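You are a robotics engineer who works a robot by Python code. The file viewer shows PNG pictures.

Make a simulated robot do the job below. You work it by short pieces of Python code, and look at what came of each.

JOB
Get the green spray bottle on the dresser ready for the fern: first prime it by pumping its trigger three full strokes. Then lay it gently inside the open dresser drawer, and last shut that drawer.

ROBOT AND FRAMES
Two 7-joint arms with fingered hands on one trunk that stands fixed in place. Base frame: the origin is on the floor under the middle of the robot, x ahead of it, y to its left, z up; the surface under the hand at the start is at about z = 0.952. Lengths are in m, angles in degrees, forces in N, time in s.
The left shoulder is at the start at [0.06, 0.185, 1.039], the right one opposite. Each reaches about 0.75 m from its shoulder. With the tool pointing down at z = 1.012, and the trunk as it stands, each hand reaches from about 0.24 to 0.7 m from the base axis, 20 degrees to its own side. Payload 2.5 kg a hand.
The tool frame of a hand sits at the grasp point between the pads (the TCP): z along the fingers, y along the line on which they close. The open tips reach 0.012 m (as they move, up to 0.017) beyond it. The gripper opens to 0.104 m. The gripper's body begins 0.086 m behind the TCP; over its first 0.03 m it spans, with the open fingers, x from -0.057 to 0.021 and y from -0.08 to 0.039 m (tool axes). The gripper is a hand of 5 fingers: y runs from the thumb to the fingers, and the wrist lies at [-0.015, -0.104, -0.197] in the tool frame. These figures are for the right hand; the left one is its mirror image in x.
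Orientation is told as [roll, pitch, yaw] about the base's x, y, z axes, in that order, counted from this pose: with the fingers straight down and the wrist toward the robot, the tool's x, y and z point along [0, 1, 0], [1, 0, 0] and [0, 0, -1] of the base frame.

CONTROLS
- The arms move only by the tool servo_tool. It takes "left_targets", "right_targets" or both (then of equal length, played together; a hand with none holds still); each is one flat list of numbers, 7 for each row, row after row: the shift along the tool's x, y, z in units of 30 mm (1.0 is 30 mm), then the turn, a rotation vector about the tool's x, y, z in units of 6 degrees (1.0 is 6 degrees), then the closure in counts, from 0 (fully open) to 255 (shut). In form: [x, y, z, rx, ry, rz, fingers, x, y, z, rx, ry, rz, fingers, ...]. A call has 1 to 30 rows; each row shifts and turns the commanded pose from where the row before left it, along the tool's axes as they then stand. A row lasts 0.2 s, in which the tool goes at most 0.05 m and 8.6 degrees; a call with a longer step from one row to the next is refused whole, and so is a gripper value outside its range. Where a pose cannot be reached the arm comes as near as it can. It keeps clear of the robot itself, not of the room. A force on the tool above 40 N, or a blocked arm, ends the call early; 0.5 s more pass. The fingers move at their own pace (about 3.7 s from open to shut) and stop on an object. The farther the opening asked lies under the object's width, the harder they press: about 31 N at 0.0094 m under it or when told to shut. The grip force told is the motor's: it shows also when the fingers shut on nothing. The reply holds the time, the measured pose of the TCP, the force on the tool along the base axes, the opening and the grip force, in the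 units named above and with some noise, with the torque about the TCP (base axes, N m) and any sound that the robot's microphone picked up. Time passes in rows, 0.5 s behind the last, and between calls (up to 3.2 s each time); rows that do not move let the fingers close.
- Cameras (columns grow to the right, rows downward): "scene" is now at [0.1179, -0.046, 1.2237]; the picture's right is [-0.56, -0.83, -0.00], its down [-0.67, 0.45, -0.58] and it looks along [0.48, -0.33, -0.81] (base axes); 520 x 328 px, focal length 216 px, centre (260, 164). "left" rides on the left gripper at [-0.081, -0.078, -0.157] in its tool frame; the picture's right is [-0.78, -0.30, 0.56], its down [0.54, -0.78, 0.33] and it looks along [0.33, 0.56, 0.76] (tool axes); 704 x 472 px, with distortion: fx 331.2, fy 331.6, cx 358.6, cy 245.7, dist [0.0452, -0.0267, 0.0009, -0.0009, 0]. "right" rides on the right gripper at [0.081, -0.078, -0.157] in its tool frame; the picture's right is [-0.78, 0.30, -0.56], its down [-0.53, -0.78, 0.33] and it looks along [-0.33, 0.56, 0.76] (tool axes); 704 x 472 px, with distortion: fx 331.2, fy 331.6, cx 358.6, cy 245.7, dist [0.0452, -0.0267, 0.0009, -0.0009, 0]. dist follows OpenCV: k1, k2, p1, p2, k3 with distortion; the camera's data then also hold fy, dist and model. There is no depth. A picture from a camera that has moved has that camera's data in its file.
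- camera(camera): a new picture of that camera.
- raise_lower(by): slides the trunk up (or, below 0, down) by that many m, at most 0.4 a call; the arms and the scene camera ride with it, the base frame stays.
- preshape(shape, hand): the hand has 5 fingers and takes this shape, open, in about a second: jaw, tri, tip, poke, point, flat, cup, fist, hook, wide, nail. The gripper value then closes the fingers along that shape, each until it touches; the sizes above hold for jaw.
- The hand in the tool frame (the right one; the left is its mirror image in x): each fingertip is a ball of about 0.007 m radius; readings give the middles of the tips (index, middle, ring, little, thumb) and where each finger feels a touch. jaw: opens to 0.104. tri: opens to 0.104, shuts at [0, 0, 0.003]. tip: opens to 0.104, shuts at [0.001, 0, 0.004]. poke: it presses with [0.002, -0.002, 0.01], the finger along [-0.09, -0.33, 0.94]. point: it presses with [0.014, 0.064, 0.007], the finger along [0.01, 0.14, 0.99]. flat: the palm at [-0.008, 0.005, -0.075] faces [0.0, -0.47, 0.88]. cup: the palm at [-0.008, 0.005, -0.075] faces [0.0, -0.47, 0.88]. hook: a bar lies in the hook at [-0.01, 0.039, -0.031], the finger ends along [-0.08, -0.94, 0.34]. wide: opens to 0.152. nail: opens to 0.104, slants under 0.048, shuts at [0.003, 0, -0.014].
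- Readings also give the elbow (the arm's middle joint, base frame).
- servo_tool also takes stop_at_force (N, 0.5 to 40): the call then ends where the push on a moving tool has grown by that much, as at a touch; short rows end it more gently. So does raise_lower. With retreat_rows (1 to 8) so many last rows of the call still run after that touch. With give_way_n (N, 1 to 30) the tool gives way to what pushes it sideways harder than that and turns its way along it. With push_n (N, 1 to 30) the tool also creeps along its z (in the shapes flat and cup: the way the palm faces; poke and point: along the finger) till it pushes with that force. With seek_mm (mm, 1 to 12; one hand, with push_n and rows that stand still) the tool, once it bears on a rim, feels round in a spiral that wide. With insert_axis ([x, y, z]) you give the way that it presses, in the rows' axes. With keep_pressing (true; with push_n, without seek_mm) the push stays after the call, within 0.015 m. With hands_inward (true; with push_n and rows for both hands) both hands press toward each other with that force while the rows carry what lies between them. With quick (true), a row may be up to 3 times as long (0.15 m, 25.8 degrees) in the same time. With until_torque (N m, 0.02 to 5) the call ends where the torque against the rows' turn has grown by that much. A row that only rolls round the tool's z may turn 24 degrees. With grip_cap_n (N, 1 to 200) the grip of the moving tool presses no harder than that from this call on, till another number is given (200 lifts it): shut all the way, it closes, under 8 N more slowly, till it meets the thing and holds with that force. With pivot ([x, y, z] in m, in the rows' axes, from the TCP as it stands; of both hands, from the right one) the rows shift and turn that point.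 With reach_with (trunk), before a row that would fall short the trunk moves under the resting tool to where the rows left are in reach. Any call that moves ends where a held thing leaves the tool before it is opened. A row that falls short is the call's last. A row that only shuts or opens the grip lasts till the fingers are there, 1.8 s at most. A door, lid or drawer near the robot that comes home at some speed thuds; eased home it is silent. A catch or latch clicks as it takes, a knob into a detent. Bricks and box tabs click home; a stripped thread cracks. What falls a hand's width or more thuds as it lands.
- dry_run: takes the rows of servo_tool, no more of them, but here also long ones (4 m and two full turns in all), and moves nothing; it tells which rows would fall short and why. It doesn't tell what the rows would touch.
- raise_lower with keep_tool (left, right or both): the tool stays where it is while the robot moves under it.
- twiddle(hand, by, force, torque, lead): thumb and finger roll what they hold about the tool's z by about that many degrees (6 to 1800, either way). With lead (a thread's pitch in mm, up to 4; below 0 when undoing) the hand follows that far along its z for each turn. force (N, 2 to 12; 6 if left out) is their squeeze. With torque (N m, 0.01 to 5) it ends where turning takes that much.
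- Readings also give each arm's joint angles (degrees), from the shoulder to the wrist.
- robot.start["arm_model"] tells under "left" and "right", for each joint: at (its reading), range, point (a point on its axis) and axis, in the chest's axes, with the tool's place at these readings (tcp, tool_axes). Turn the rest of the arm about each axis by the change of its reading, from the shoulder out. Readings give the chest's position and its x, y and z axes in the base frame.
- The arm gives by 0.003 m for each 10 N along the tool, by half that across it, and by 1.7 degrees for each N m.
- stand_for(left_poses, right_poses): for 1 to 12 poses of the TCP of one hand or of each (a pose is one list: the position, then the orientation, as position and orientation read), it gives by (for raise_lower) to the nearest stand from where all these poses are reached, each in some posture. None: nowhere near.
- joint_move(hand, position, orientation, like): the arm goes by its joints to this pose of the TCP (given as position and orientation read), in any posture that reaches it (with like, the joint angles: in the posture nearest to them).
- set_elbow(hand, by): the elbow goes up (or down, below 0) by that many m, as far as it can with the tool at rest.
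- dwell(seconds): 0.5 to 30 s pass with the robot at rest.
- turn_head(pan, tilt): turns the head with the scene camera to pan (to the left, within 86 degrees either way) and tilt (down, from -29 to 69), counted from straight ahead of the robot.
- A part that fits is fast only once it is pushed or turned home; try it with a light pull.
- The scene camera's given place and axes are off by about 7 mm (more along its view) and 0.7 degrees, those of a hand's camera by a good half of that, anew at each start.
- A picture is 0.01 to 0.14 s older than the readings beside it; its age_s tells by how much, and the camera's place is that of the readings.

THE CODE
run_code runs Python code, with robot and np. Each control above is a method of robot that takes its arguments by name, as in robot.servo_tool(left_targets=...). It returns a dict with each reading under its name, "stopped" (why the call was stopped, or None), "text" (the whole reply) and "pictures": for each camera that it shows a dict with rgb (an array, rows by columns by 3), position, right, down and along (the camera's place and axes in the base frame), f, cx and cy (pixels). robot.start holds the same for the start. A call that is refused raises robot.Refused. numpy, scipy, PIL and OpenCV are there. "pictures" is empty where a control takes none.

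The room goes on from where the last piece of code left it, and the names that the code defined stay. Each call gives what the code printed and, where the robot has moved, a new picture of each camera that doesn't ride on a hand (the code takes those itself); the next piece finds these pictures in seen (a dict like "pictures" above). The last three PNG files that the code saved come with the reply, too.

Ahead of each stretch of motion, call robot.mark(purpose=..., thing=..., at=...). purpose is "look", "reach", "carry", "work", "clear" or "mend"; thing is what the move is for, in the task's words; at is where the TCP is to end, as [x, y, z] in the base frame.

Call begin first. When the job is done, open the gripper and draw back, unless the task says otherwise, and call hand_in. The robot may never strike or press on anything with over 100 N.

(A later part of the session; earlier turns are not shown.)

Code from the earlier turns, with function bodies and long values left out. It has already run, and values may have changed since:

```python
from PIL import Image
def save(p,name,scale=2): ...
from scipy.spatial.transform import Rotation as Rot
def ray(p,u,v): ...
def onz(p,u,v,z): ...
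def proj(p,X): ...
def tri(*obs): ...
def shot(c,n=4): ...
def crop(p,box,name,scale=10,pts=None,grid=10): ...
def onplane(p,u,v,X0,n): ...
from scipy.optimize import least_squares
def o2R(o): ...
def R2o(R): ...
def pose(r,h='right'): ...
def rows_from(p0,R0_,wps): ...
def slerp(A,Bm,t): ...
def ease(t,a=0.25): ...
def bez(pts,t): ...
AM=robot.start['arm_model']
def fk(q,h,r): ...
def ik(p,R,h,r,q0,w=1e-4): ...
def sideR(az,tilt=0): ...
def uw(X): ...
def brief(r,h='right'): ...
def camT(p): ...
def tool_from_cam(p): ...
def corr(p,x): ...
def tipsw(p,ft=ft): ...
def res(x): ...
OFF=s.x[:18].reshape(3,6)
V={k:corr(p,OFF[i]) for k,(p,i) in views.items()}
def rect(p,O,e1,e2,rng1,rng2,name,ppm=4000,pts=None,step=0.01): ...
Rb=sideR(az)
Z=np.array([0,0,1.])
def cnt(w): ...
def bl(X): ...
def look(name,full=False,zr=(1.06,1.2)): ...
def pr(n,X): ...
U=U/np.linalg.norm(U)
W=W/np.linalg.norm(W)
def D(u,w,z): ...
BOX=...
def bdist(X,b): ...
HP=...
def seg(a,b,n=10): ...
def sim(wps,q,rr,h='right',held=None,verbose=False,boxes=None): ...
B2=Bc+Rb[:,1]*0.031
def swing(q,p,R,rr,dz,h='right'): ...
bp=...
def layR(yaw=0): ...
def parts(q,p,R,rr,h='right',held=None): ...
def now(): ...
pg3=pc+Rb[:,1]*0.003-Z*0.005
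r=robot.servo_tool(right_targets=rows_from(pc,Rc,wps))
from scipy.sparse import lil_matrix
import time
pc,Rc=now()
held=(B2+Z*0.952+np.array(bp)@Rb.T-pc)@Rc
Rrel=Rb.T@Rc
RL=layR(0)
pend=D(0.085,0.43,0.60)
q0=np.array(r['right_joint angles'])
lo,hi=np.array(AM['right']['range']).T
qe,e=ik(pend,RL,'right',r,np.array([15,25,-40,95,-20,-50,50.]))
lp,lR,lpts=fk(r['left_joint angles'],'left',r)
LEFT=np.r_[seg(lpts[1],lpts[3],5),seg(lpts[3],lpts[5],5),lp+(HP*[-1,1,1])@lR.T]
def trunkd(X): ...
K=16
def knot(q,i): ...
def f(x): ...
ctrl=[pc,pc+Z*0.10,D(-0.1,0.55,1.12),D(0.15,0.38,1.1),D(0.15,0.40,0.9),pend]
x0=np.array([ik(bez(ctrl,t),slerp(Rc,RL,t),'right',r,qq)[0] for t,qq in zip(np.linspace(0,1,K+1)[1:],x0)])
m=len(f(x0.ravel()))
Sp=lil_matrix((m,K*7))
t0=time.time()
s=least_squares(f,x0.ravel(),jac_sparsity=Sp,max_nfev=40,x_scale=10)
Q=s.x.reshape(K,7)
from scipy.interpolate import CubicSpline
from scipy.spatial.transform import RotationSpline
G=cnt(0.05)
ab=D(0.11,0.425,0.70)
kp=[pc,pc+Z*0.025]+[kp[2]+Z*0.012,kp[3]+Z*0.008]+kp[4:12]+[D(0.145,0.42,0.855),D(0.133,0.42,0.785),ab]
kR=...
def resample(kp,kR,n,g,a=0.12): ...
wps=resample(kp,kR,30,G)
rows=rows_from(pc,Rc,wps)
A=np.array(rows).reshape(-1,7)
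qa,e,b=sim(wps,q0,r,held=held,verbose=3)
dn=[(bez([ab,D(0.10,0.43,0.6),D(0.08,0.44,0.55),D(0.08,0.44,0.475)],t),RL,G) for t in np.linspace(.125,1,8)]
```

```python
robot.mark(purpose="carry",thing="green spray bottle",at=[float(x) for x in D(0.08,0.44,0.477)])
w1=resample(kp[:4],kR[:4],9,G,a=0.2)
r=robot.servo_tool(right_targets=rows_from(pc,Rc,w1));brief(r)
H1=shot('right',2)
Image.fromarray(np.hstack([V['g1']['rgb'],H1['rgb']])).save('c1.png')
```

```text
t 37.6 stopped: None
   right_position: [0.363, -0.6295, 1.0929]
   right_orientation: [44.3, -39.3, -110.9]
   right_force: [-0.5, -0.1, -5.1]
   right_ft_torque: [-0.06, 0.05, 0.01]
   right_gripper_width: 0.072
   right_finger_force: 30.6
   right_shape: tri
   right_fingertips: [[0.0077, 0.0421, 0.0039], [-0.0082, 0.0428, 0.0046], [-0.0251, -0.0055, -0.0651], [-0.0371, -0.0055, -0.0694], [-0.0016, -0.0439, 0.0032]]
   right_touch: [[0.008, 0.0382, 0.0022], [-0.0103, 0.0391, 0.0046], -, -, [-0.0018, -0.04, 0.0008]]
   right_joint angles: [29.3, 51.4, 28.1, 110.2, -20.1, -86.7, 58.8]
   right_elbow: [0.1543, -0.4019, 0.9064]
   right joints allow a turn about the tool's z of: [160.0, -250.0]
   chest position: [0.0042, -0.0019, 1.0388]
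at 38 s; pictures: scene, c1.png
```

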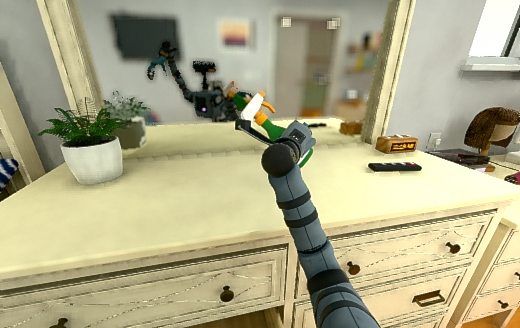

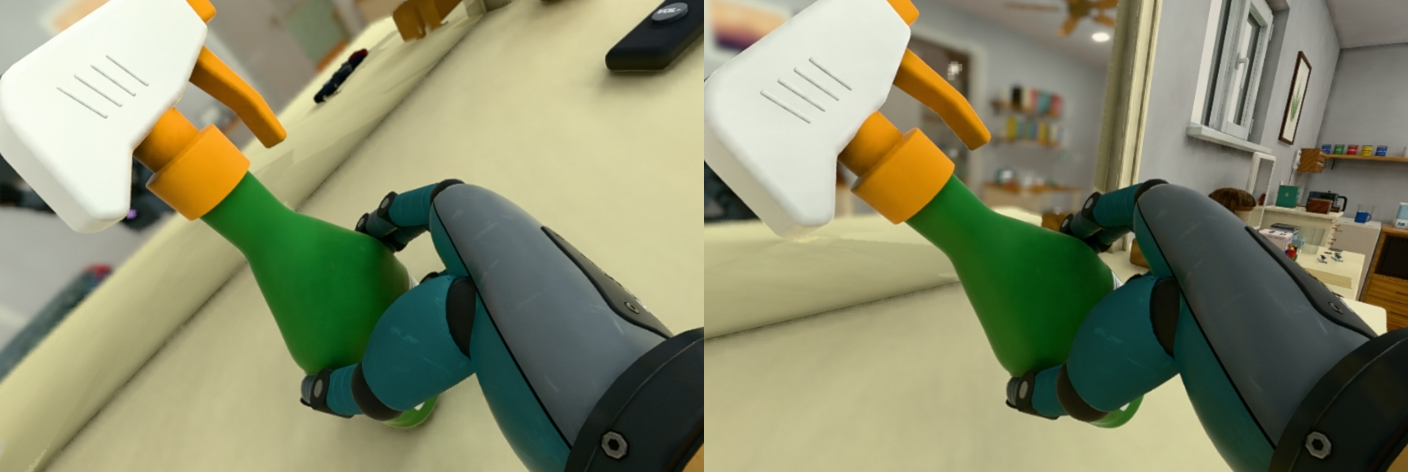

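```python
pc,Rc=now()
w2=resample([pc]+kp[4:],[Rc]+kR[4:],28,G,a=0.15)
rows=rows_from(pc,Rc,w2);A=np.array(rows).reshape(-1,7)
print('max step',np.linalg.norm(A[:,:3],axis=1).max()*0.03,np.linalg.norm(A[:,3:6],axis=1).max()*6)
t=robot.dry_run(right_targets=rows)['text'];print(t)
if t.startswith('every row is in reach'):
    r=robot.servo_tool(right_targets=rows);brief(r)
    robot.mark(purpose="look",thing="open dresser drawer",at=[float(x) for x in ab])
    r=robot.turn_head(pan=-25,tilt=64)
    H2=shot('right',2);S6=corr(shot('scene',3),OFF[0])
    Image.fromarray(np.hstack([V['g1']['rgb'],H2['rgb']])).save('c1.png')
    save(S6,'c2.png',3);print(uw(now()[0]),R2o(now()[1]),R2o(RL))
```

```text
max step 0.040422357050391336 6.825419981158441
every row is in reach
right fingertips at the last pose, as now bent (base frame): [[0.408, -0.248, 0.696], [0.397, -0.26, 0.701], [0.368, -0.222, 0.772], [0.361, -0.229, 0.78], [0.342, -0.193, 0.7]]
t 43.5 stopped: None
   right_position: [0.3738, -0.222, 0.702]
   right_orientation: [-17.9, 0.4, -45.2]
   right_force: [0.6, -0.1, -4.5]
   right_ft_torque: [-0.05, 0.05, -0.02]
   right_gripper_width: 0.0705
   right_finger_force: 30.6
   right_shape: tri
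   right_fingertips: [[0.0086, 0.0416, 0.0037], [-0.0082, 0.0428, 0.0046], [-0.0253, -0.0045, -0.0651], [-0.0368, -0.004, -0.0713], [0.0004, -0.0437, 0.0028]]
   right_touch: [[0.008, 0.0382, 0.0025], [-0.009, 0.0389, 0.0045], -, -, [-0.0009, -0.0406, -0.0004]]
   right_joint angles: [7.6, -0.5, -15.4, 115.6, -41.6, -110.9, 35.0]
   right_elbow: [0.1129, -0.1786, 0.776]
   right joints allow a turn about the tool's z of: [20.0, -260.0]
   chest position: [0.0033, -0.0006, 1.0401]
[0.1094 0.4206 0.702 ] [-17.6387   0.3049 -45.3491] [-18.1009   0.093  -45.4787]
at 45 s; pictures: scene, c1.png, c2.png
```

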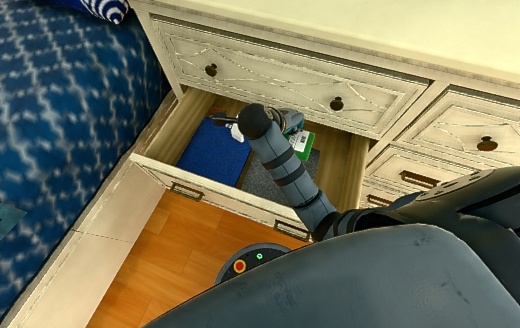

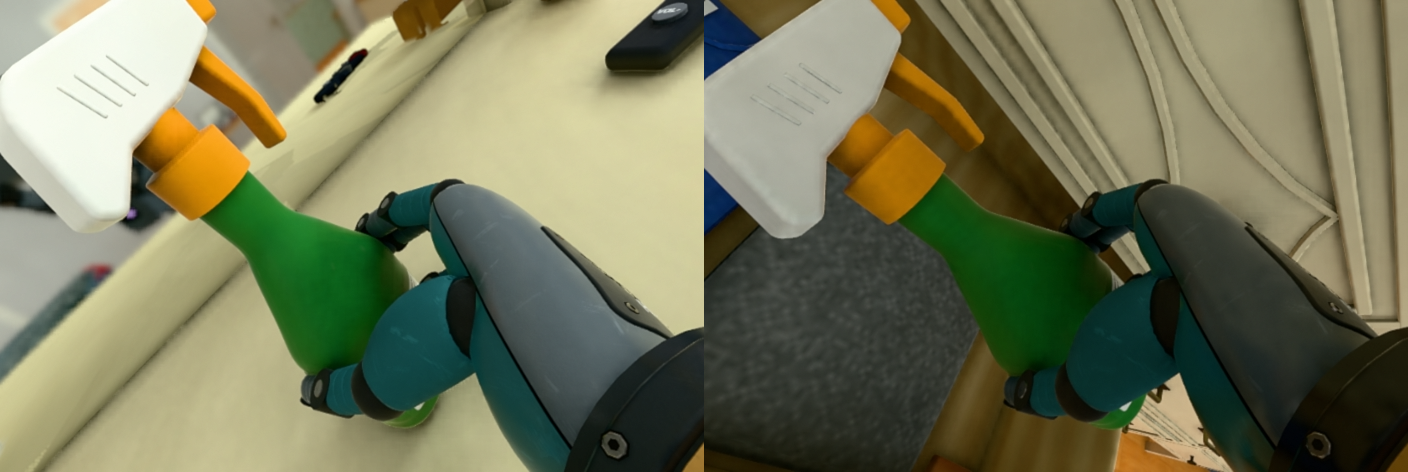

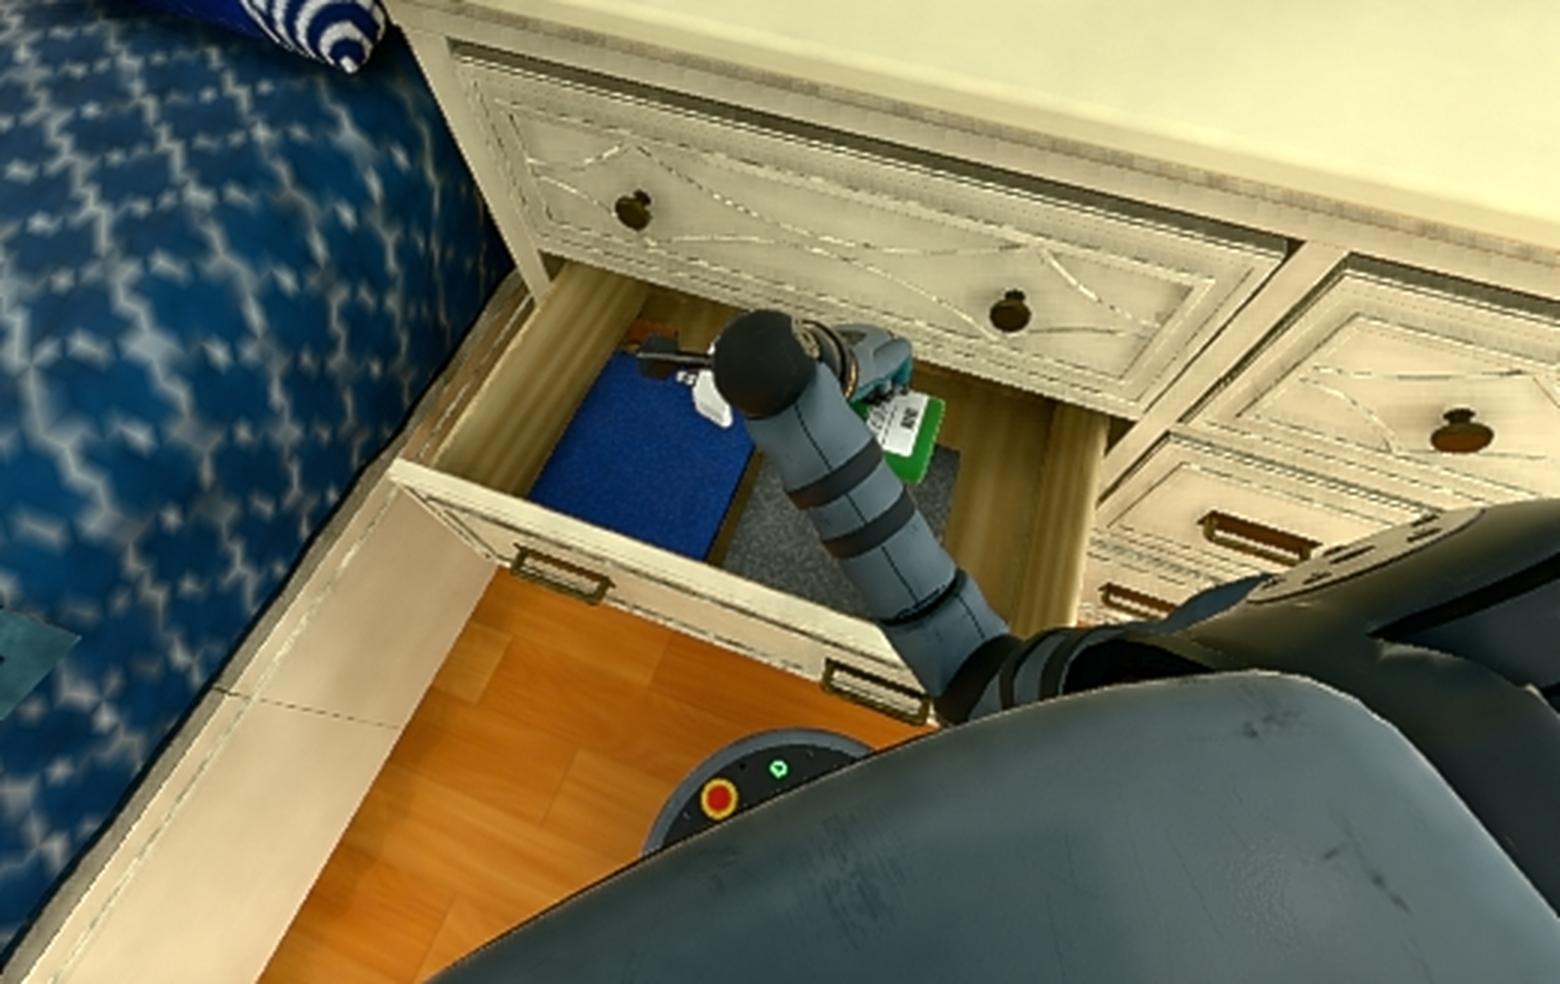

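```python
pc,Rc=now()
low=D(0.078,0.455,0.512)
n=12
dn=[(bez([pc,D(0.10,0.422,0.61),D(0.078,0.455,0.57),low],ease((i+1)/n)),slerp(Rc,RL,(i+1)/n),G) for i in range(n)]
q,e,b=sim(dn+[(low-Z*0.035,RL,G),(low-Z*0.06,RL,G)],r['right_joint angles'],r,held=held);print(q,e,b)
if min(v[0] for v in b.values())>0.012:
    robot.mark(purpose="carry",thing="green spray bottle",at=[float(x) for x in low-Z*0.035])
    r=robot.servo_tool(right_targets=rows_from(pc,Rc,dn));brief(r)
    if r['stopped'] is None and r['right_force'][2]<-2.5:
        pc,Rc=now()
        r=robot.servo_tool(right_targets=rows_from(pc,Rc,[(pc-Z*0.0035*(i+1),Rc,G) for i in range(17)]),stop_at_force=3.0);brief(r)
    H3=shot('right',3);S7=corr(shot('scene',3),OFF[0])
    save(H3,'c1.png',2);crop(S7,(120,60,400,260),'c2.png',5,grid=0);print(uw(now()[0]),R2o(now()[1]))
```

```text
[  8.2211   3.1801 -11.8069  56.0015 -40.4866 -61.808   70.2511] 0.0 {'upper': (0.095, 'front', 12), 'fore': (0.02, 'front', 13), 'wrist': (0.038, 'front', 13), 'hand': (0.029, 'body', 5), 'cam': (0.068, 'front', 9), 'bottle': (0.055, 'body', 4)}
t 48.5 stopped: None
   right_position: [0.3764, -0.2697, 0.5117]
   right_orientation: [-18.2, 0.2, -45.3]
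   right_force: [0.4, 0.6, -5.6]
   right_ft_torque: [-0.04, 0.02, -0.01]
   right_gripper_width: 0.0705
   right_finger_force: 31.3
   right_shape: tri
   right_fingertips: [[0.0086, 0.0416, 0.0037], [-0.0082, 0.0428, 0.0046], [-0.0253, -0.0045, -0.0651], [-0.0368, -0.004, -0.0713], [0.0004, -0.0437, 0.0028]]
   right_touch: [[0.0084, 0.0379, 0.0027], [-0.0089, 0.0393, 0.0038], -, -, [0.0001, -0.0404, 0.0002]]
   right_joint angles: [5.0, 13.2, -23.4, 78.2, -27.0, -79.3, 67.6]
   right_elbow: [0.1015, -0.2378, 0.7774]
   right joints allow a turn about the tool's z of: [60.0, -140.0]
   chest position: [0.0032, -0.0009, 1.0401]
t 51.2 stopped: stopped in row 11 (right hand): the force on the tool changed by as much as was asked; the commanded pose now lies on the row's line, as far along as the tool got
   right_position: [0.3756, -0.2708, 0.4796]
   right_orientation: [-18.2, 0.2, -45.3]
   right_force: [0.2, 0.2, -3.5]
   right_ft_torque: [-0.04, 0.07, 0.02]
   right_gripper_width: 0.0705
   right_finger_force: 30.9
   right_shape: tri
   right_fingertips: [[0.0086, 0.0416, 0.0037], [-0.0082, 0.0428, 0.0046], [-0.0253, -0.0045, -0.0651], [-0.0368, -0.004, -0.0713], [-0.0008, -0.0437, 0.0027]]
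   right_touch: [[0.0084, 0.0381, 0.003], [-0.0092, 0.0396, 0.0035], -, -, [-0.0009, -0.0399, -0.0001]]
   right_joint angles: [6.8, 11.6, -23.9, 68.3, -28.7, -72.7, 71.6]
   right_elbow: [0.1104, -0.2322, 0.7769]
   right joints allow a turn about the tool's z of: [40.0, -120.0]
   chest position: [0.003, -0.0008, 1.0401]
   stopped in row 11 (right hand): the force on the tool changed by as much as was asked; the commanded pose now lies on the row's line, as far along as the tool got
[0.0768 0.4562 0.4802] [-18.1794   0.2311 -45.2749]
at 51 s; pictures: scene, c1.png, c2.png
```

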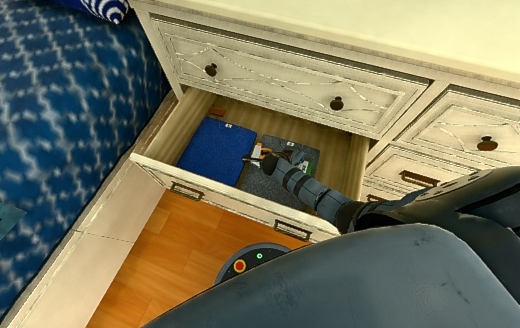

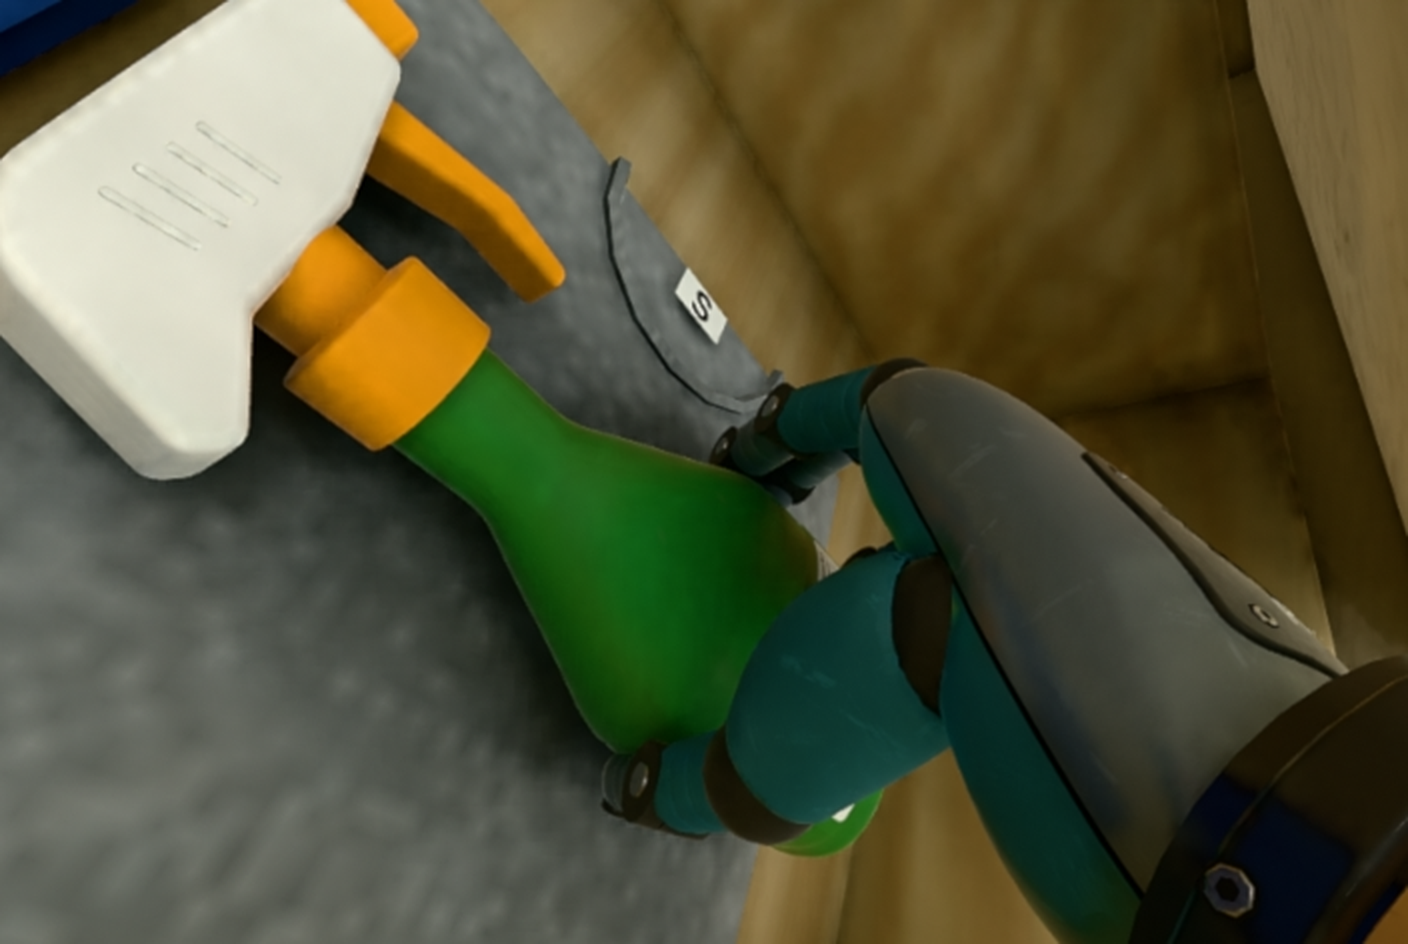

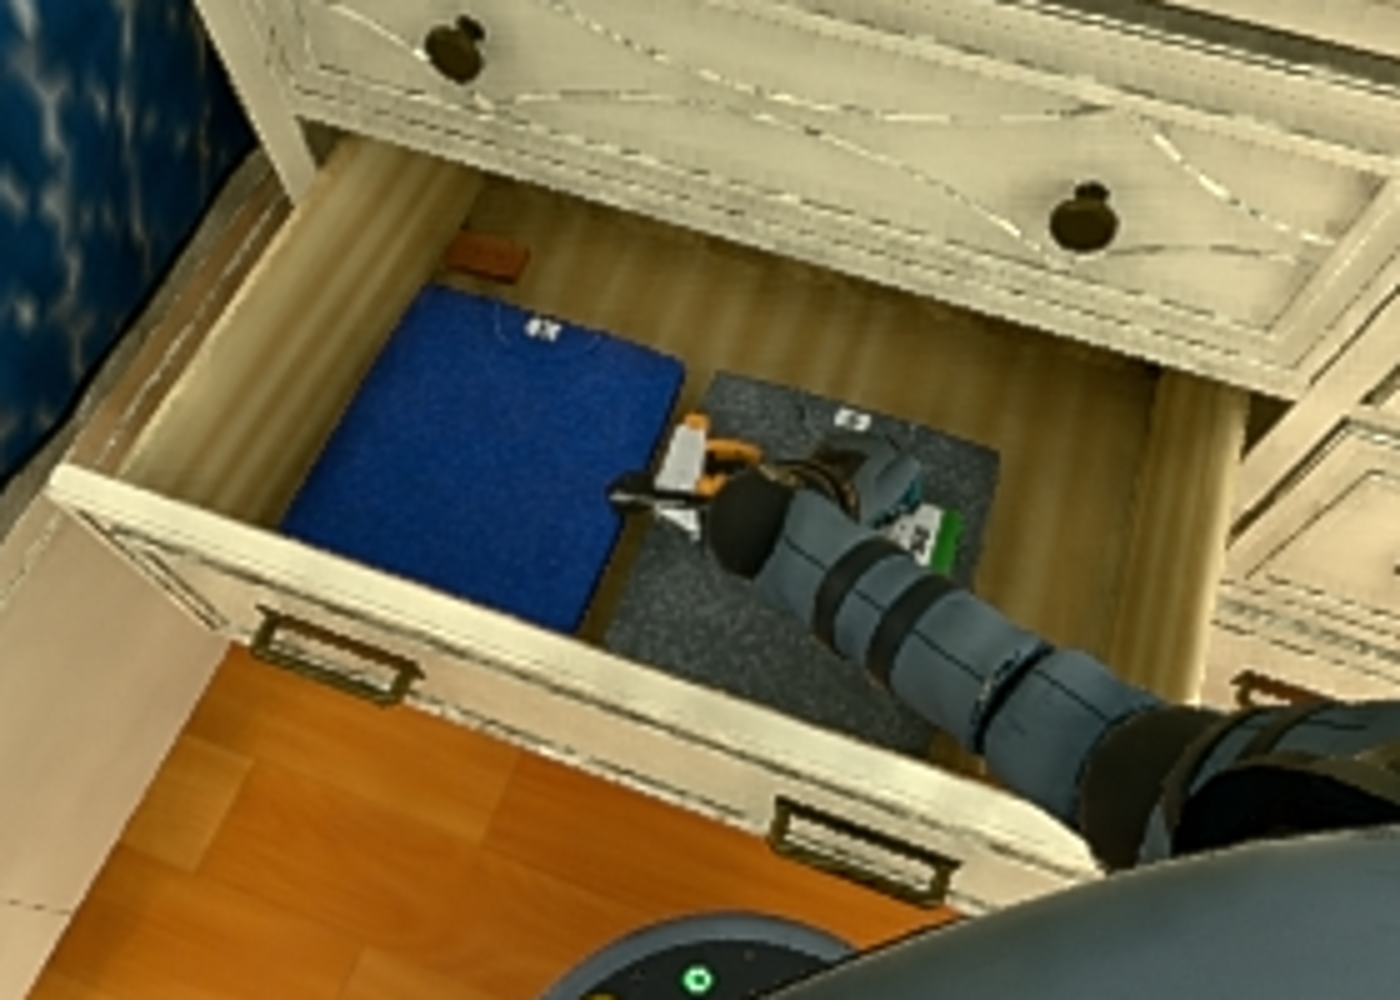

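```python
pc,Rc=now()
r=robot.servo_tool(right_targets=rows_from(pc,Rc,[(pc-Z*0.001,Rc,G),(pc-Z*0.002,Rc,G)]+[(pc-Z*0.002,Rc,G)]*3));brief(r)
if r.get('right_mean force',r['right_force'])[2]>-1.5 or r['right_force'][2]>-1:
    pc,Rc=now()
    up=D(0.10,0.43,0.60)
    robot.mark(purpose="clear",thing="green spray bottle",at=[float(x) for x in up])
    n=8
    w3=[(pc,Rc,0)]+[(bez([pc,pc+Z*0.07,up],ease((i+1)/n)),Rc,0) for i in range(n)]
    r=robot.servo_tool(right_targets=rows_from(pc,Rc,w3));brief(r)
    H4=shot('right',3);S8=corr(shot('scene',3),OFF[0])
    save(H4,'c1.png',2);crop(S8,(120,60,400,260),'c2.png',5,grid=0);print(uw(now()[0]),R2o(now()[1]))
```

```text
t 52.3 stopped: None
   right_position: [0.376, -0.2709, 0.4796]
   right_orientation: [-18.1, 0.1, -45.3]
   right_force: [-0.4, 0.1, 0.2]
   right_mean force: [-1.28, -0.23, 0.37]
   right_ft_torque: [0.0, 0.01, -0.01]
   right_gripper_width: 0.0706
   right_finger_force: 31.2
   right_shape: tri
   right_fingertips: [[0.0086, 0.0416, 0.0037], [-0.0082, 0.0428, 0.0046], [-0.0253, -0.0045, -0.0651], [-0.0368, -0.004, -0.0713], [-0.0008, -0.0437, 0.0027]]
   right_touch: [[0.0076, 0.0378, 0.0021], [-0.0093, 0.0395, 0.0028], -, -, [-0.0003, -0.0398, 0.0006]]
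   right_joint angles: [7.1, 11.4, -23.9, 67.7, -28.8, -72.3, 71.7]
   right_elbow: [0.1096, -0.2306, 0.7758]
   right joints allow a turn about the tool's z of: [40.0, -120.0]
   chest position: [0.0036, -0.0014, 1.0392]
t 56.3 stopped: None
   right_position: [0.3728, -0.2361, 0.5997]
   right_orientation: [-18.6, -0.1, -45.3]
   right_force: [0.5, -0.7, 0.4]
   right_ft_torque: [-0.02, 0.0, 0.0]
   right_gripper_width: 0.097
   right_finger_force: 0.0
   right_shape: tri
   right_fingertips: [[0.0086, 0.0582, 0.0023], [-0.0087, 0.0603, 0.0037], [-0.025, -0.0068, -0.0557], [-0.0368, -0.009, -0.062], [-0.0003, -0.0597, 0.0023]]
   right_joint angles: [4.9, 12.7, -24.8, 99.1, -27.6, -98.9, 59.1]
   right_elbow: [0.1007, -0.2377, 0.7779]
   right joints allow a turn about the tool's z of: [60.0, -190.0]
   chest position: [0.0037, -0.0012, 1.0392]
[0.1006 0.4303 0.6004] [-18.5191   0.0507 -45.2306]
at 58 s; pictures: scene, c1.png, c2.png
```

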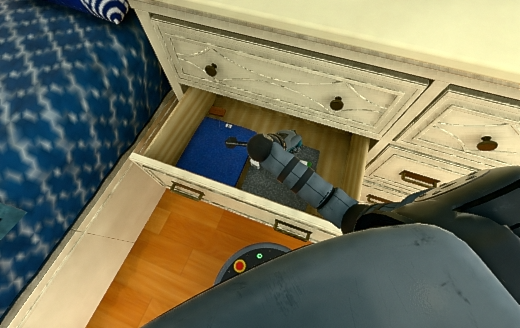

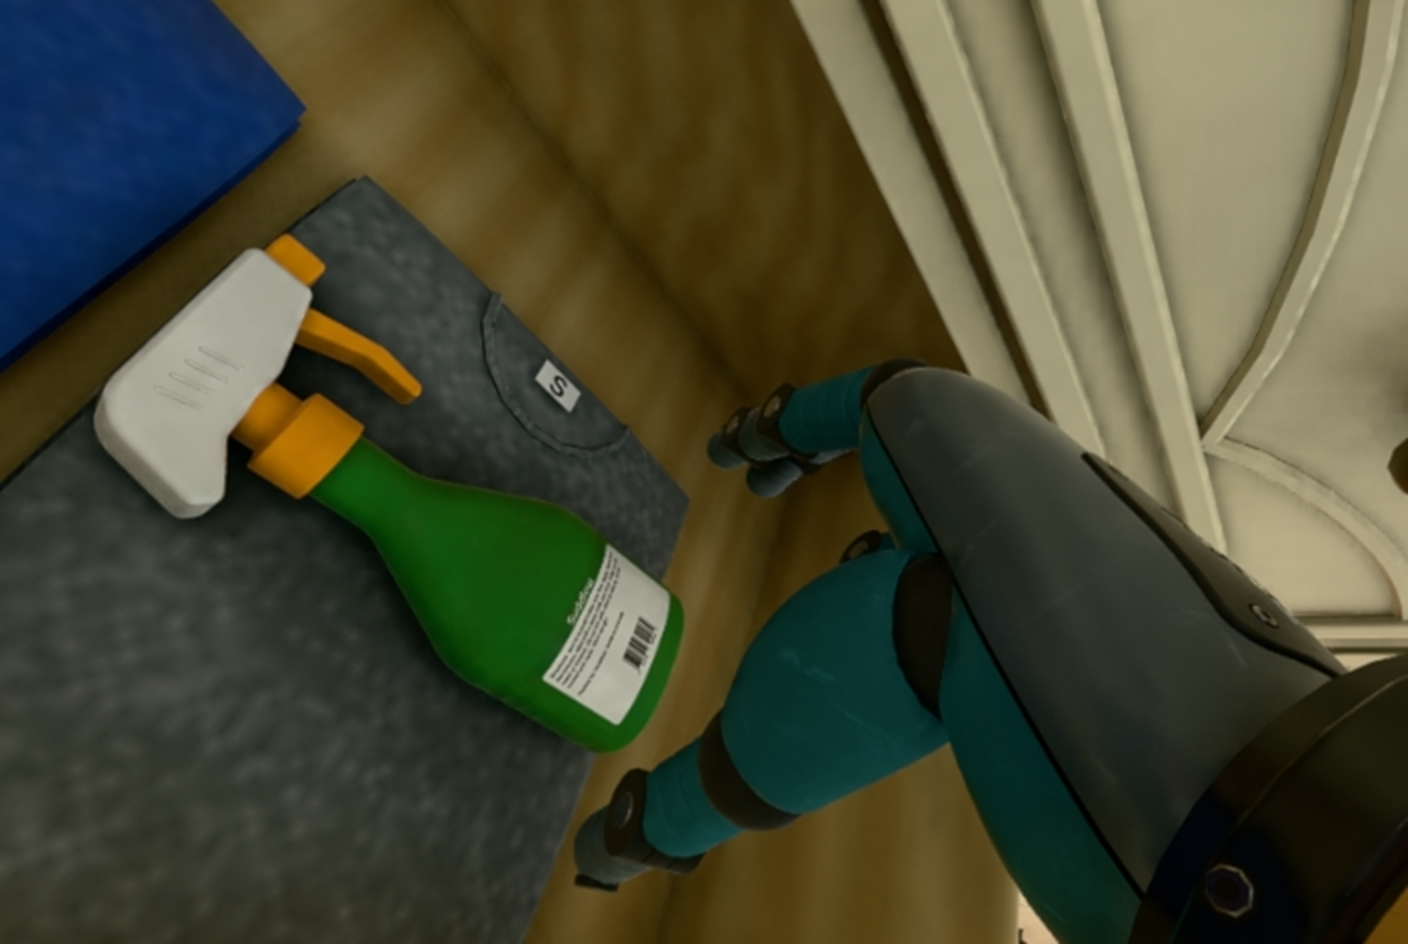

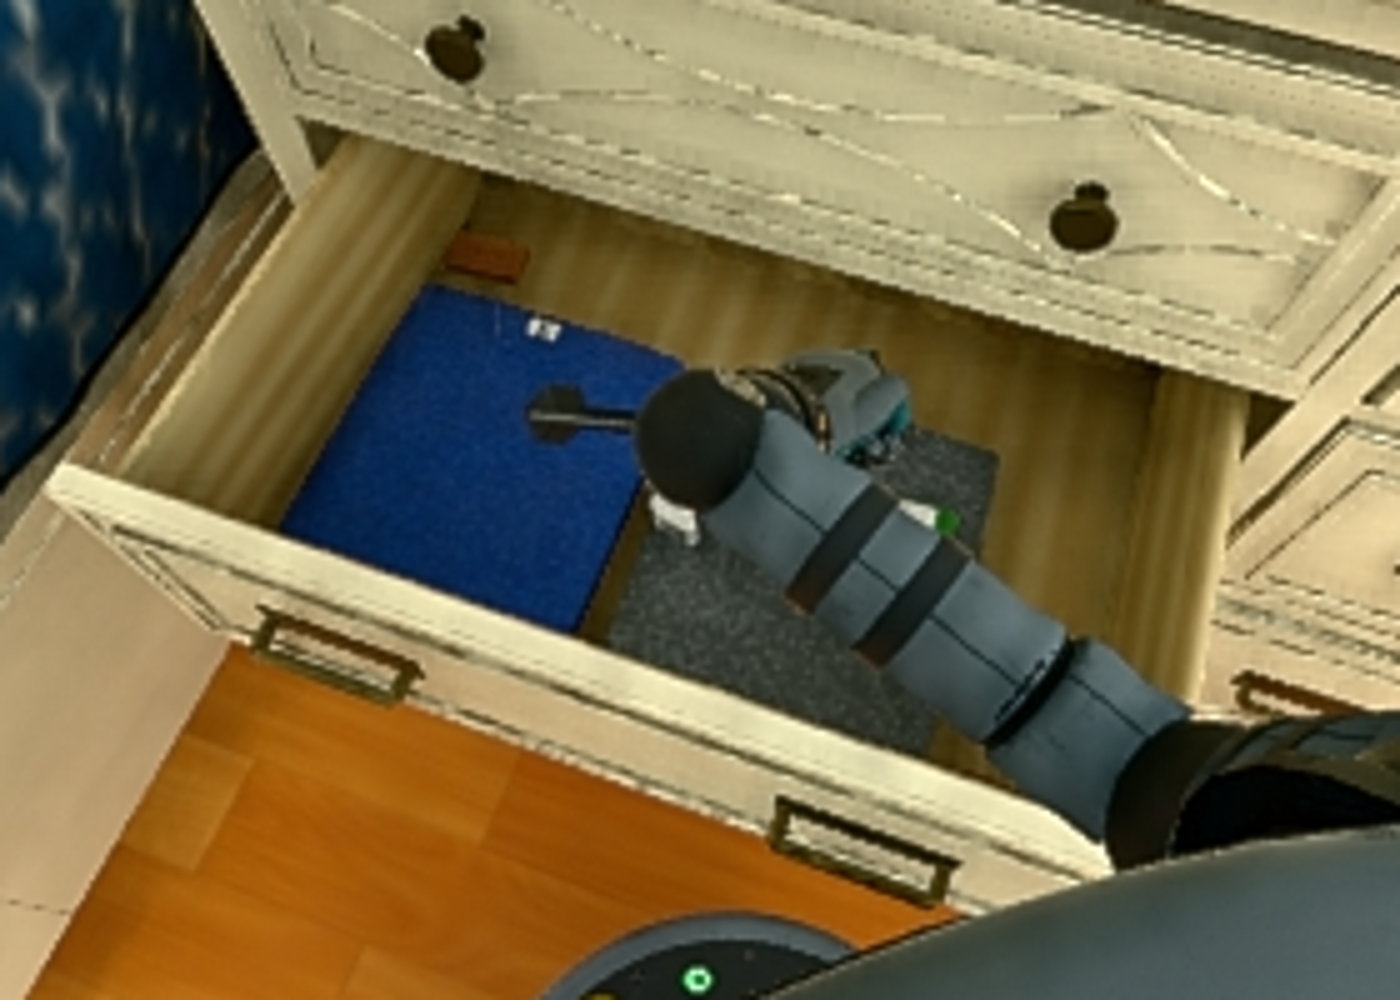

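```python
HP_open=HP.copy()
HP=np.array([[x,y,z] for x in(-0.05,0.02) for y,z in [(0.02,-0.02),(0.033,-0.055),(-0.02,-0.025),(0.0,-0.115),(-0.045,-0.11)]]+[[0,-0.044,-0.05]])
pc,Rc=now()
def pushplan(u,yaw,pitch,roll,zc=0.595):
    R=Rot.from_euler('z',yaw,degrees=True).as_matrix()@np.stack([U,W,-Z],1)@Rot.from_euler('xy',[-pitch,roll],degrees=True).as_matrix()
    X=uw(HP@R.T);i=X[:,1].argmax();c=X[i]+[0,0.008,0]
    return R,c,D(u-c[0],0.243-0.025-c[1],zc-c[2]),D(u-c[0],0.543-c[1],zc-c[2])
for u,yaw,pitch,roll in [(0.2,25,0,0),(0.22,40,0,0),(0.24,45,10,0),(0.24,25,-10,0),(0.22,60,10,-15)]:
    R,c,ps,pe=pushplan(u,yaw,pitch,roll);us,ws,zs=uw(ps)
    kp=[pc,D(0.15,0.38,0.67),D(us-0.02,0.28,0.685),D(us,ws+0.005,0.66),ps];kR=[Rc,slerp(Rc,R,0.35),slerp(Rc,R,0.8),R,R]
    w4=resample(kp,kR,16,0,a=0.2)
    q,e,b=sim(w4,r['right_joint angles'],r)
    w5=[(bez([ps,pe],t),R,0) for t in np.linspace(0.125,1,8)]
    q2,e2,b2=sim(w5,q,r,boxes={k:v for k,v in BOX.items() if k not in('front','sideR','sideL')})
    print((u,yaw,pitch,roll),R2o(R).round(0),c,'\n',q.round(0),e,b,fk(q,'right',r)[2][[3,5]].round(2).tolist(),'\n',q2.round(0),e2,b2)
    print(robot.dry_run(right_targets=rows_from(pc,Rc,w4+w5))['text'].split('right fingertips')[0])
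```

```text
(0.2, 25, 0, 0) [  0.   0. -20.] [-0.0314  0.059   0.055 ] 
 [ -4.  -3. -61.  86. -42. -83.  85.] 0.0 {'upper': (0.094, 'front', 4), 'fore': (0.099, 'front', 0), 'wrist': (0.089, 'front', 15), 'hand': (0.021, 'front', 15), 'cam': (0.084, 'front', 0)} [[0.05, -0.15, 0.77], [0.17, 0.07, 0.74]] 
 [ 23.  19. -39.  69.  -3. -55.  60.] 0.0 {'upper': (0.167, 'k2', 7), 'fore': (0.112, 'body', 7), 'wrist': (0.061, 'body', 7), 'hand': (0.027, 'body', 7), 'cam': (0.13, 'body', 7)}
every row is in reach

(0.22, 40, 0, 0) [ 0.  0. -5.] [-0.0171  0.0654  0.055 ] 
 [ -3.   1. -63.  90. -38. -75.  74.] 0.0 {'upper': (0.094, 'front', 7), 'fore': (0.099, 'front', 0), 'wrist': (0.085, 'front', 15), 'hand': (0.021, 'front', 15), 'cam': (0.083, 'front', 0)} [[0.05, -0.17, 0.77], [0.17, 0.05, 0.74]] 
 [ 25.  24. -44.  70.   8. -47.  47.] 0.0 {'upper': (0.155, 'k2', 7), 'fore': (0.101, 'body', 7), 'wrist': (0.057, 'body', 7), 'hand': (0.022, 'body', 7), 'cam': (0.143, 'body', 7)}
every row is in reach

(0.24, 45, 10, 0) [  0. -10.  -0.] [-0.0191  0.0596  0.0599] 
 [ -2.   2. -67.  84. -48. -68.  81.] 0.0 {'upper': (0.093, 'front', 6), 'fore': (0.099, 'front', 0), 'wrist': (0.087, 'front', 15), 'hand': (0.021, 'front', 15), 'cam': (0.083, 'front', 0)} [[0.06, -0.17, 0.77], [0.16, 0.05, 0.71]] 
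 [ 27.  26. -54.  66.  -5. -34.  62.] 0.0 {'upper': (0.149, 'k2', 7), 'fore': (0.106, 'k2', 7), 'wrist': (0.062, 'body', 7), 'hand': (0.027, 'body', 7), 'cam': (0.156, 'body', 7)}
every row is in reach

(0.24, 25, -10, 0) [  0.  10. -20.] [-0.0275  0.0672  0.0484] 
 [  2. -10. -54.  81. -31. -84.  77.] 0.0 {'upper': (0.095, 'front', 2), 'fore': (0.099, 'front', 0), 'wrist': (0.081, 'front', 15), 'hand': (0.021, 'front', 15), 'cam': (0.084, 'front', 0)} [[0.08, -0.12, 0.78], [0.23, 0.09, 0.76]] 
 [ 32.   9. -31.  54.   3. -60.  46.] 0.0 {'upper': (0.166, 'k2', 7), 'fore': (0.088, 'body', 7), 'wrist': (0.049, 'body', 7), 'hand': (0.017, 'body', 7), 'cam': (0.095, 'k1', 7)}
every row is in reach

(0.22, 60, 10, -15) [-15. -10.  17.] [-0.0071  0.0527  0.0353] 
 [ -1.   8. -72.  95. -47. -74.  60.] 0.0 {'upper': (0.093, 'front', 9), 'fore': (0.099, 'front', 0), 'wrist': (0.094, 'front', 15), 'hand': (0.021, 'front', 15), 'cam': (0.082, 'front', 0)} [[0.06, -0.2, 0.77], [0.14, 0.04, 0.73]] 
 [ 26.  35. -58.  79.  -4. -37.  47.] 0.0 {'upper': (0.141, 'top', 7), 'fore': (0.096, 'k2', 7), 'wrist': (0.065, 'body', 7), 'hand': (0.013, 'body', 7), 'cam': (0.17, 'body', 7)}
every row is in reach
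at 62 s; pictures: scene
```

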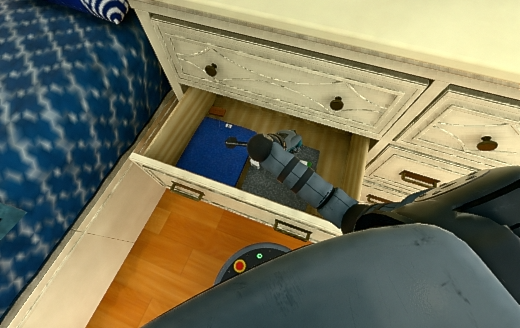

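```python
R,c,ps,pe=pushplan(0.205,25,0,0);us,ws,zs=uw(ps);RP=R
robot.mark(purpose="reach",thing="open dresser drawer",at=[float(x) for x in ps])
r=robot.preshape(shape='fist',hand='right');brief(r)
pc,Rc=now()
kp=[pc,D(0.15,0.38,0.668),D(us-0.02,0.28,0.68),D(us,ws+0.003,0.645),ps];kR=[Rc,slerp(Rc,R,0.35),slerp(Rc,R,0.8),R,R]
w4=resample(kp,kR,17,0,a=0.2)
q,e,b=sim(w4,r['right_joint angles'],r);print(e,b)
rows=rows_from(pc,Rc,w4)
t=robot.dry_run(right_targets=rows)['text'];print(t)
if t.startswith('every row is in reach') and min(v[0] for v in b.values())>0.015:
    r=robot.servo_tool(right_targets=rows);brief(r)
    H5=shot('right',3);S9=corr(shot('scene',3),OFF[0])
    save(H5,'c1.png',2);crop(S9,(110,90,390,290),'c2.png',5,grid=0);print(uw(now()[0]),R2o(now()[1]))
```

```text
t 63.5 stopped: None
   right_position: [0.3729, -0.2362, 0.5995]
   right_orientation: [-18.6, -0.1, -45.3]
   right_force: [0.4, -0.1, 0.0]
   right_ft_torque: [-0.03, 0.0, -0.04]
   right_gripper_width: 0.0001
   right_finger_force: 0.0
   right_shape: fist
   right_fingertips: [[0.0057, -0.006, -0.0545], [-0.0096, -0.0069, -0.054], [-0.0243, -0.0101, -0.0592], [-0.0376, -0.01, -0.0615], [0.0204, 0.0198, -0.0196]]
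   right_joint angles: [4.9, 12.7, -24.8, 99.0, -27.6, -98.9, 59.1]
   right_elbow: [0.1007, -0.2377, 0.7779]
   chest position: [0.0037, -0.0013, 1.0392]
0.0 {'upper': (0.094, 'front', 4), 'fore': (0.099, 'front', 0), 'wrist': (0.089, 'front', 16), 'hand': (0.021, 'front', 16), 'cam': (0.083, 'front', 0)}
every row is in reach
right fingertips at the last pose, as now bent (base frame): [[0.276, 0.06, 0.593], [0.27, 0.047, 0.593], [0.262, 0.033, 0.598], [0.258, 0.022, 0.601], [0.306, 0.066, 0.558]]
t 67.4 stopped: None
   right_position: [0.2798, 0.0529, 0.5398]
   right_orientation: [0.2, 0.2, -20.7]
   right_force: [-0.4, 0.3, 0.1]
   right_ft_torque: [-0.02, 0.0, 0.02]
   right_gripper_width: 0.0001
   right_finger_force: 0.0
   right_shape: fist
   right_fingertips: [[0.0045, -0.0049, -0.0589], [-0.0094, -0.0068, -0.0584], [-0.0254, -0.0099, -0.0639], [-0.0369, -0.0108, -0.0667], [0.0206, 0.0182, -0.0198]]
   right_joint angles: [5.6, -0.5, -71.6, 84.5, -31.9, -88.3, 93.6]
   right_elbow: [0.0915, -0.1652, 0.7724]
   right joints allow a turn about the tool's z of: [10.0, -120.0]
   chest position: [0.0038, 0.0001, 1.0403]
[0.2379 0.1587 0.5399] [  0.2481   0.2106 -20.6405]
at 67 s; pictures: scene, c1.png, c2.png
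```

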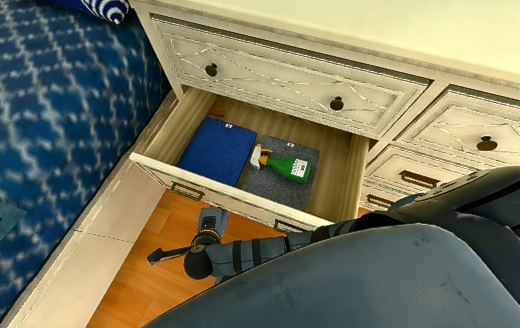

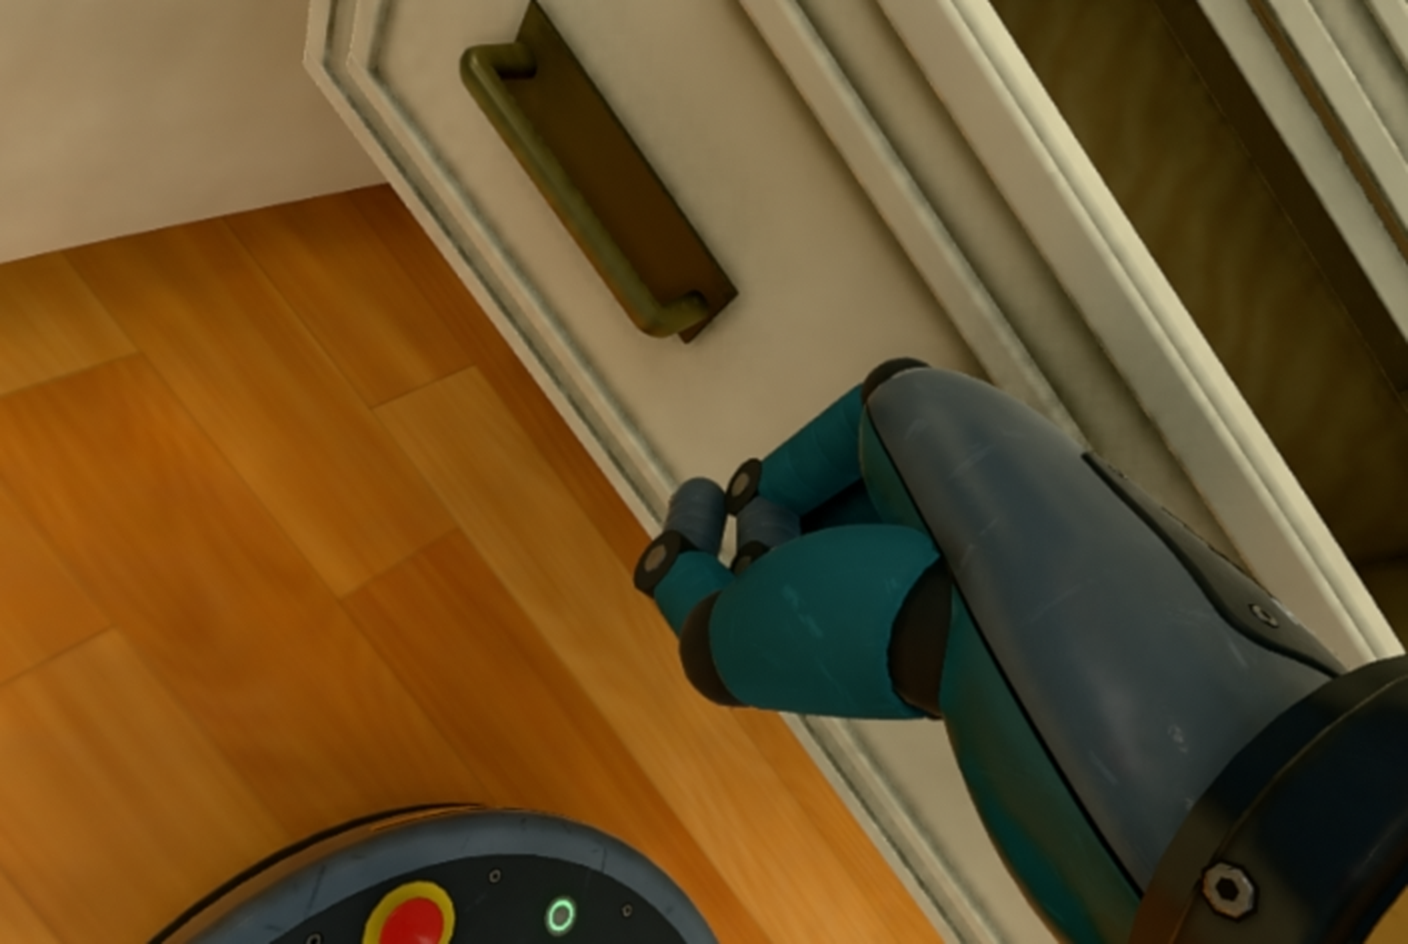

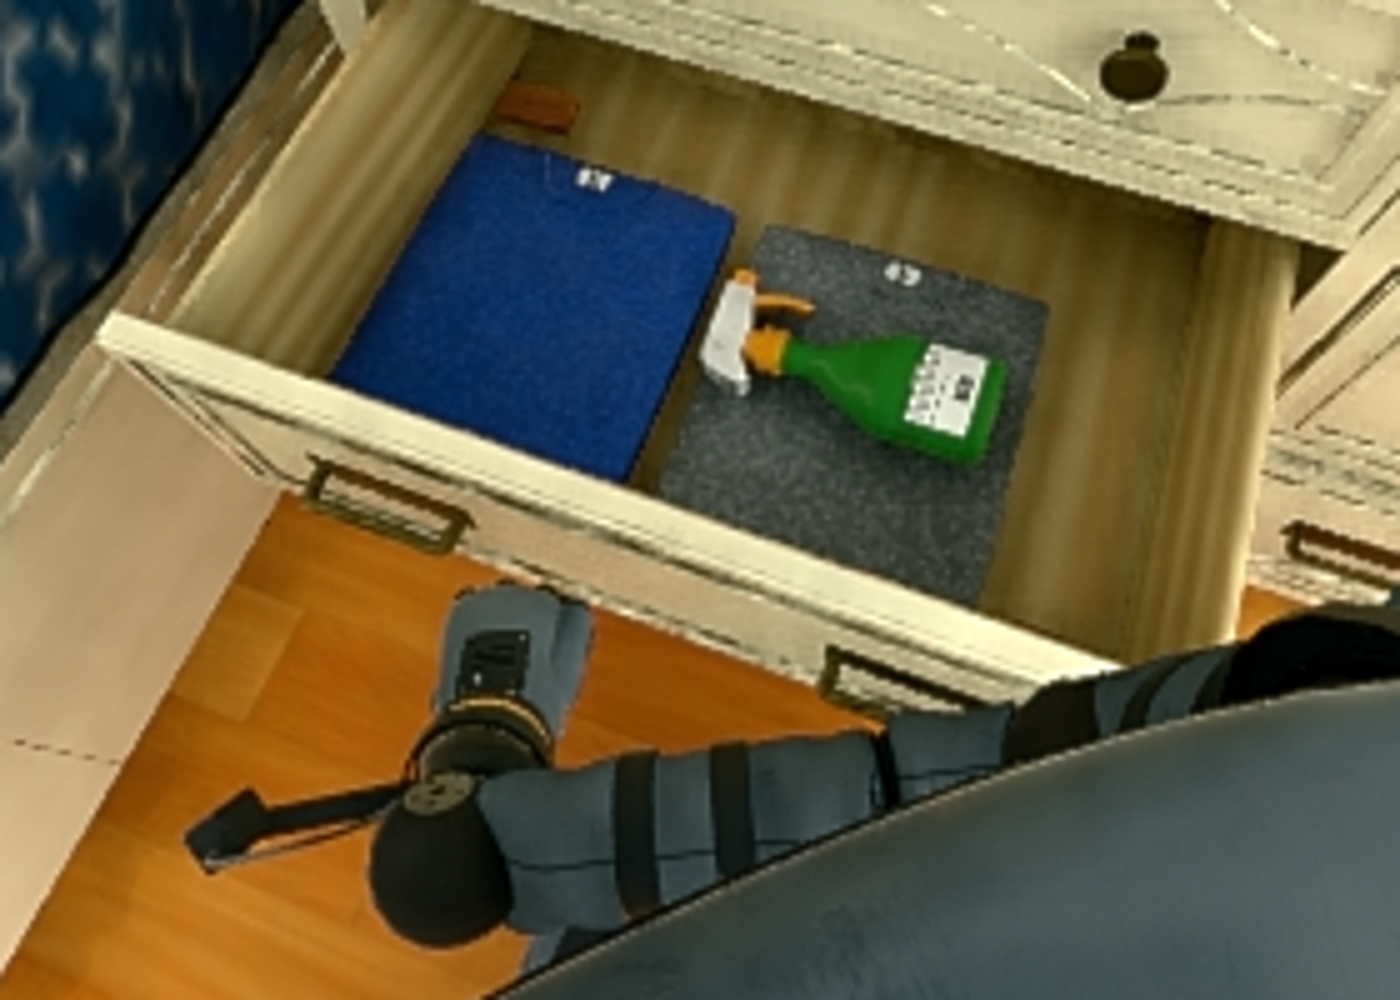

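```python
pc,Rc=now()
robot.mark(purpose="work",thing="open dresser drawer",at=[float(x) for x in D(0.238,0.495,0.54)])
steps=np.array([0.005,0.008,0.007,0.006,0.006,0.006,0.006,0.008,0.010,0.012]+[0.013]*14+[0.012,0.009,0.007,0.005])
print(len(steps),steps.sum())
w5=[(pc+W*s_,Rc,0) for s_ in np.cumsum(steps)]
r=robot.servo_tool(right_targets=rows_from(pc,Rc,w5));brief(r)
H6=shot('right',3);S10=corr(shot('scene',3),OFF[0])
save(H6,'c1.png',2);crop(S10,(130,40,410,240),'c2.png',5,grid=0);print(uw(now()[0]),R2o(now()[1]),uw(np.array(r['right_force'])))
```

```text
28 0.28900000000000003
t 73.3 stopped: None
   right_position: [0.481, -0.1502, 0.54]
   right_orientation: [0.0, 0.0, -20.4]
   right_force: [-1.6, 3.2, -0.3]
   right_ft_torque: [-0.24, -0.14, -0.01]
   right_gripper_width: 0.0001
   right_finger_force: 0.1
   right_shape: fist
   right_fingertips: [[0.0045, -0.0049, -0.0589], [-0.0094, -0.0068, -0.0584], [-0.0254, -0.0099, -0.0639], [-0.0369, -0.0108, -0.0667], [0.0206, 0.0182, -0.0198]]
   right_touch: [-, -, [-0.0327, 0.0348, -0.0801], -, -]
   right_joint angles: [24.8, 22.6, -52.4, 75.9, -2.4, -61.6, 73.0]
   right_elbow: [0.1793, -0.2745, 0.8119]
   right joints allow a turn about the tool's z of: [70.0, -50.0]
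   chest position: [0.0043, -0.0004, 1.0394]
[0.2359 0.4454 0.5411] [  0.1004  -0.008  -20.4667] [ 1.1025 -3.4036 -0.3   ]
at 73 s; pictures: scene, c1.png, c2.png
```

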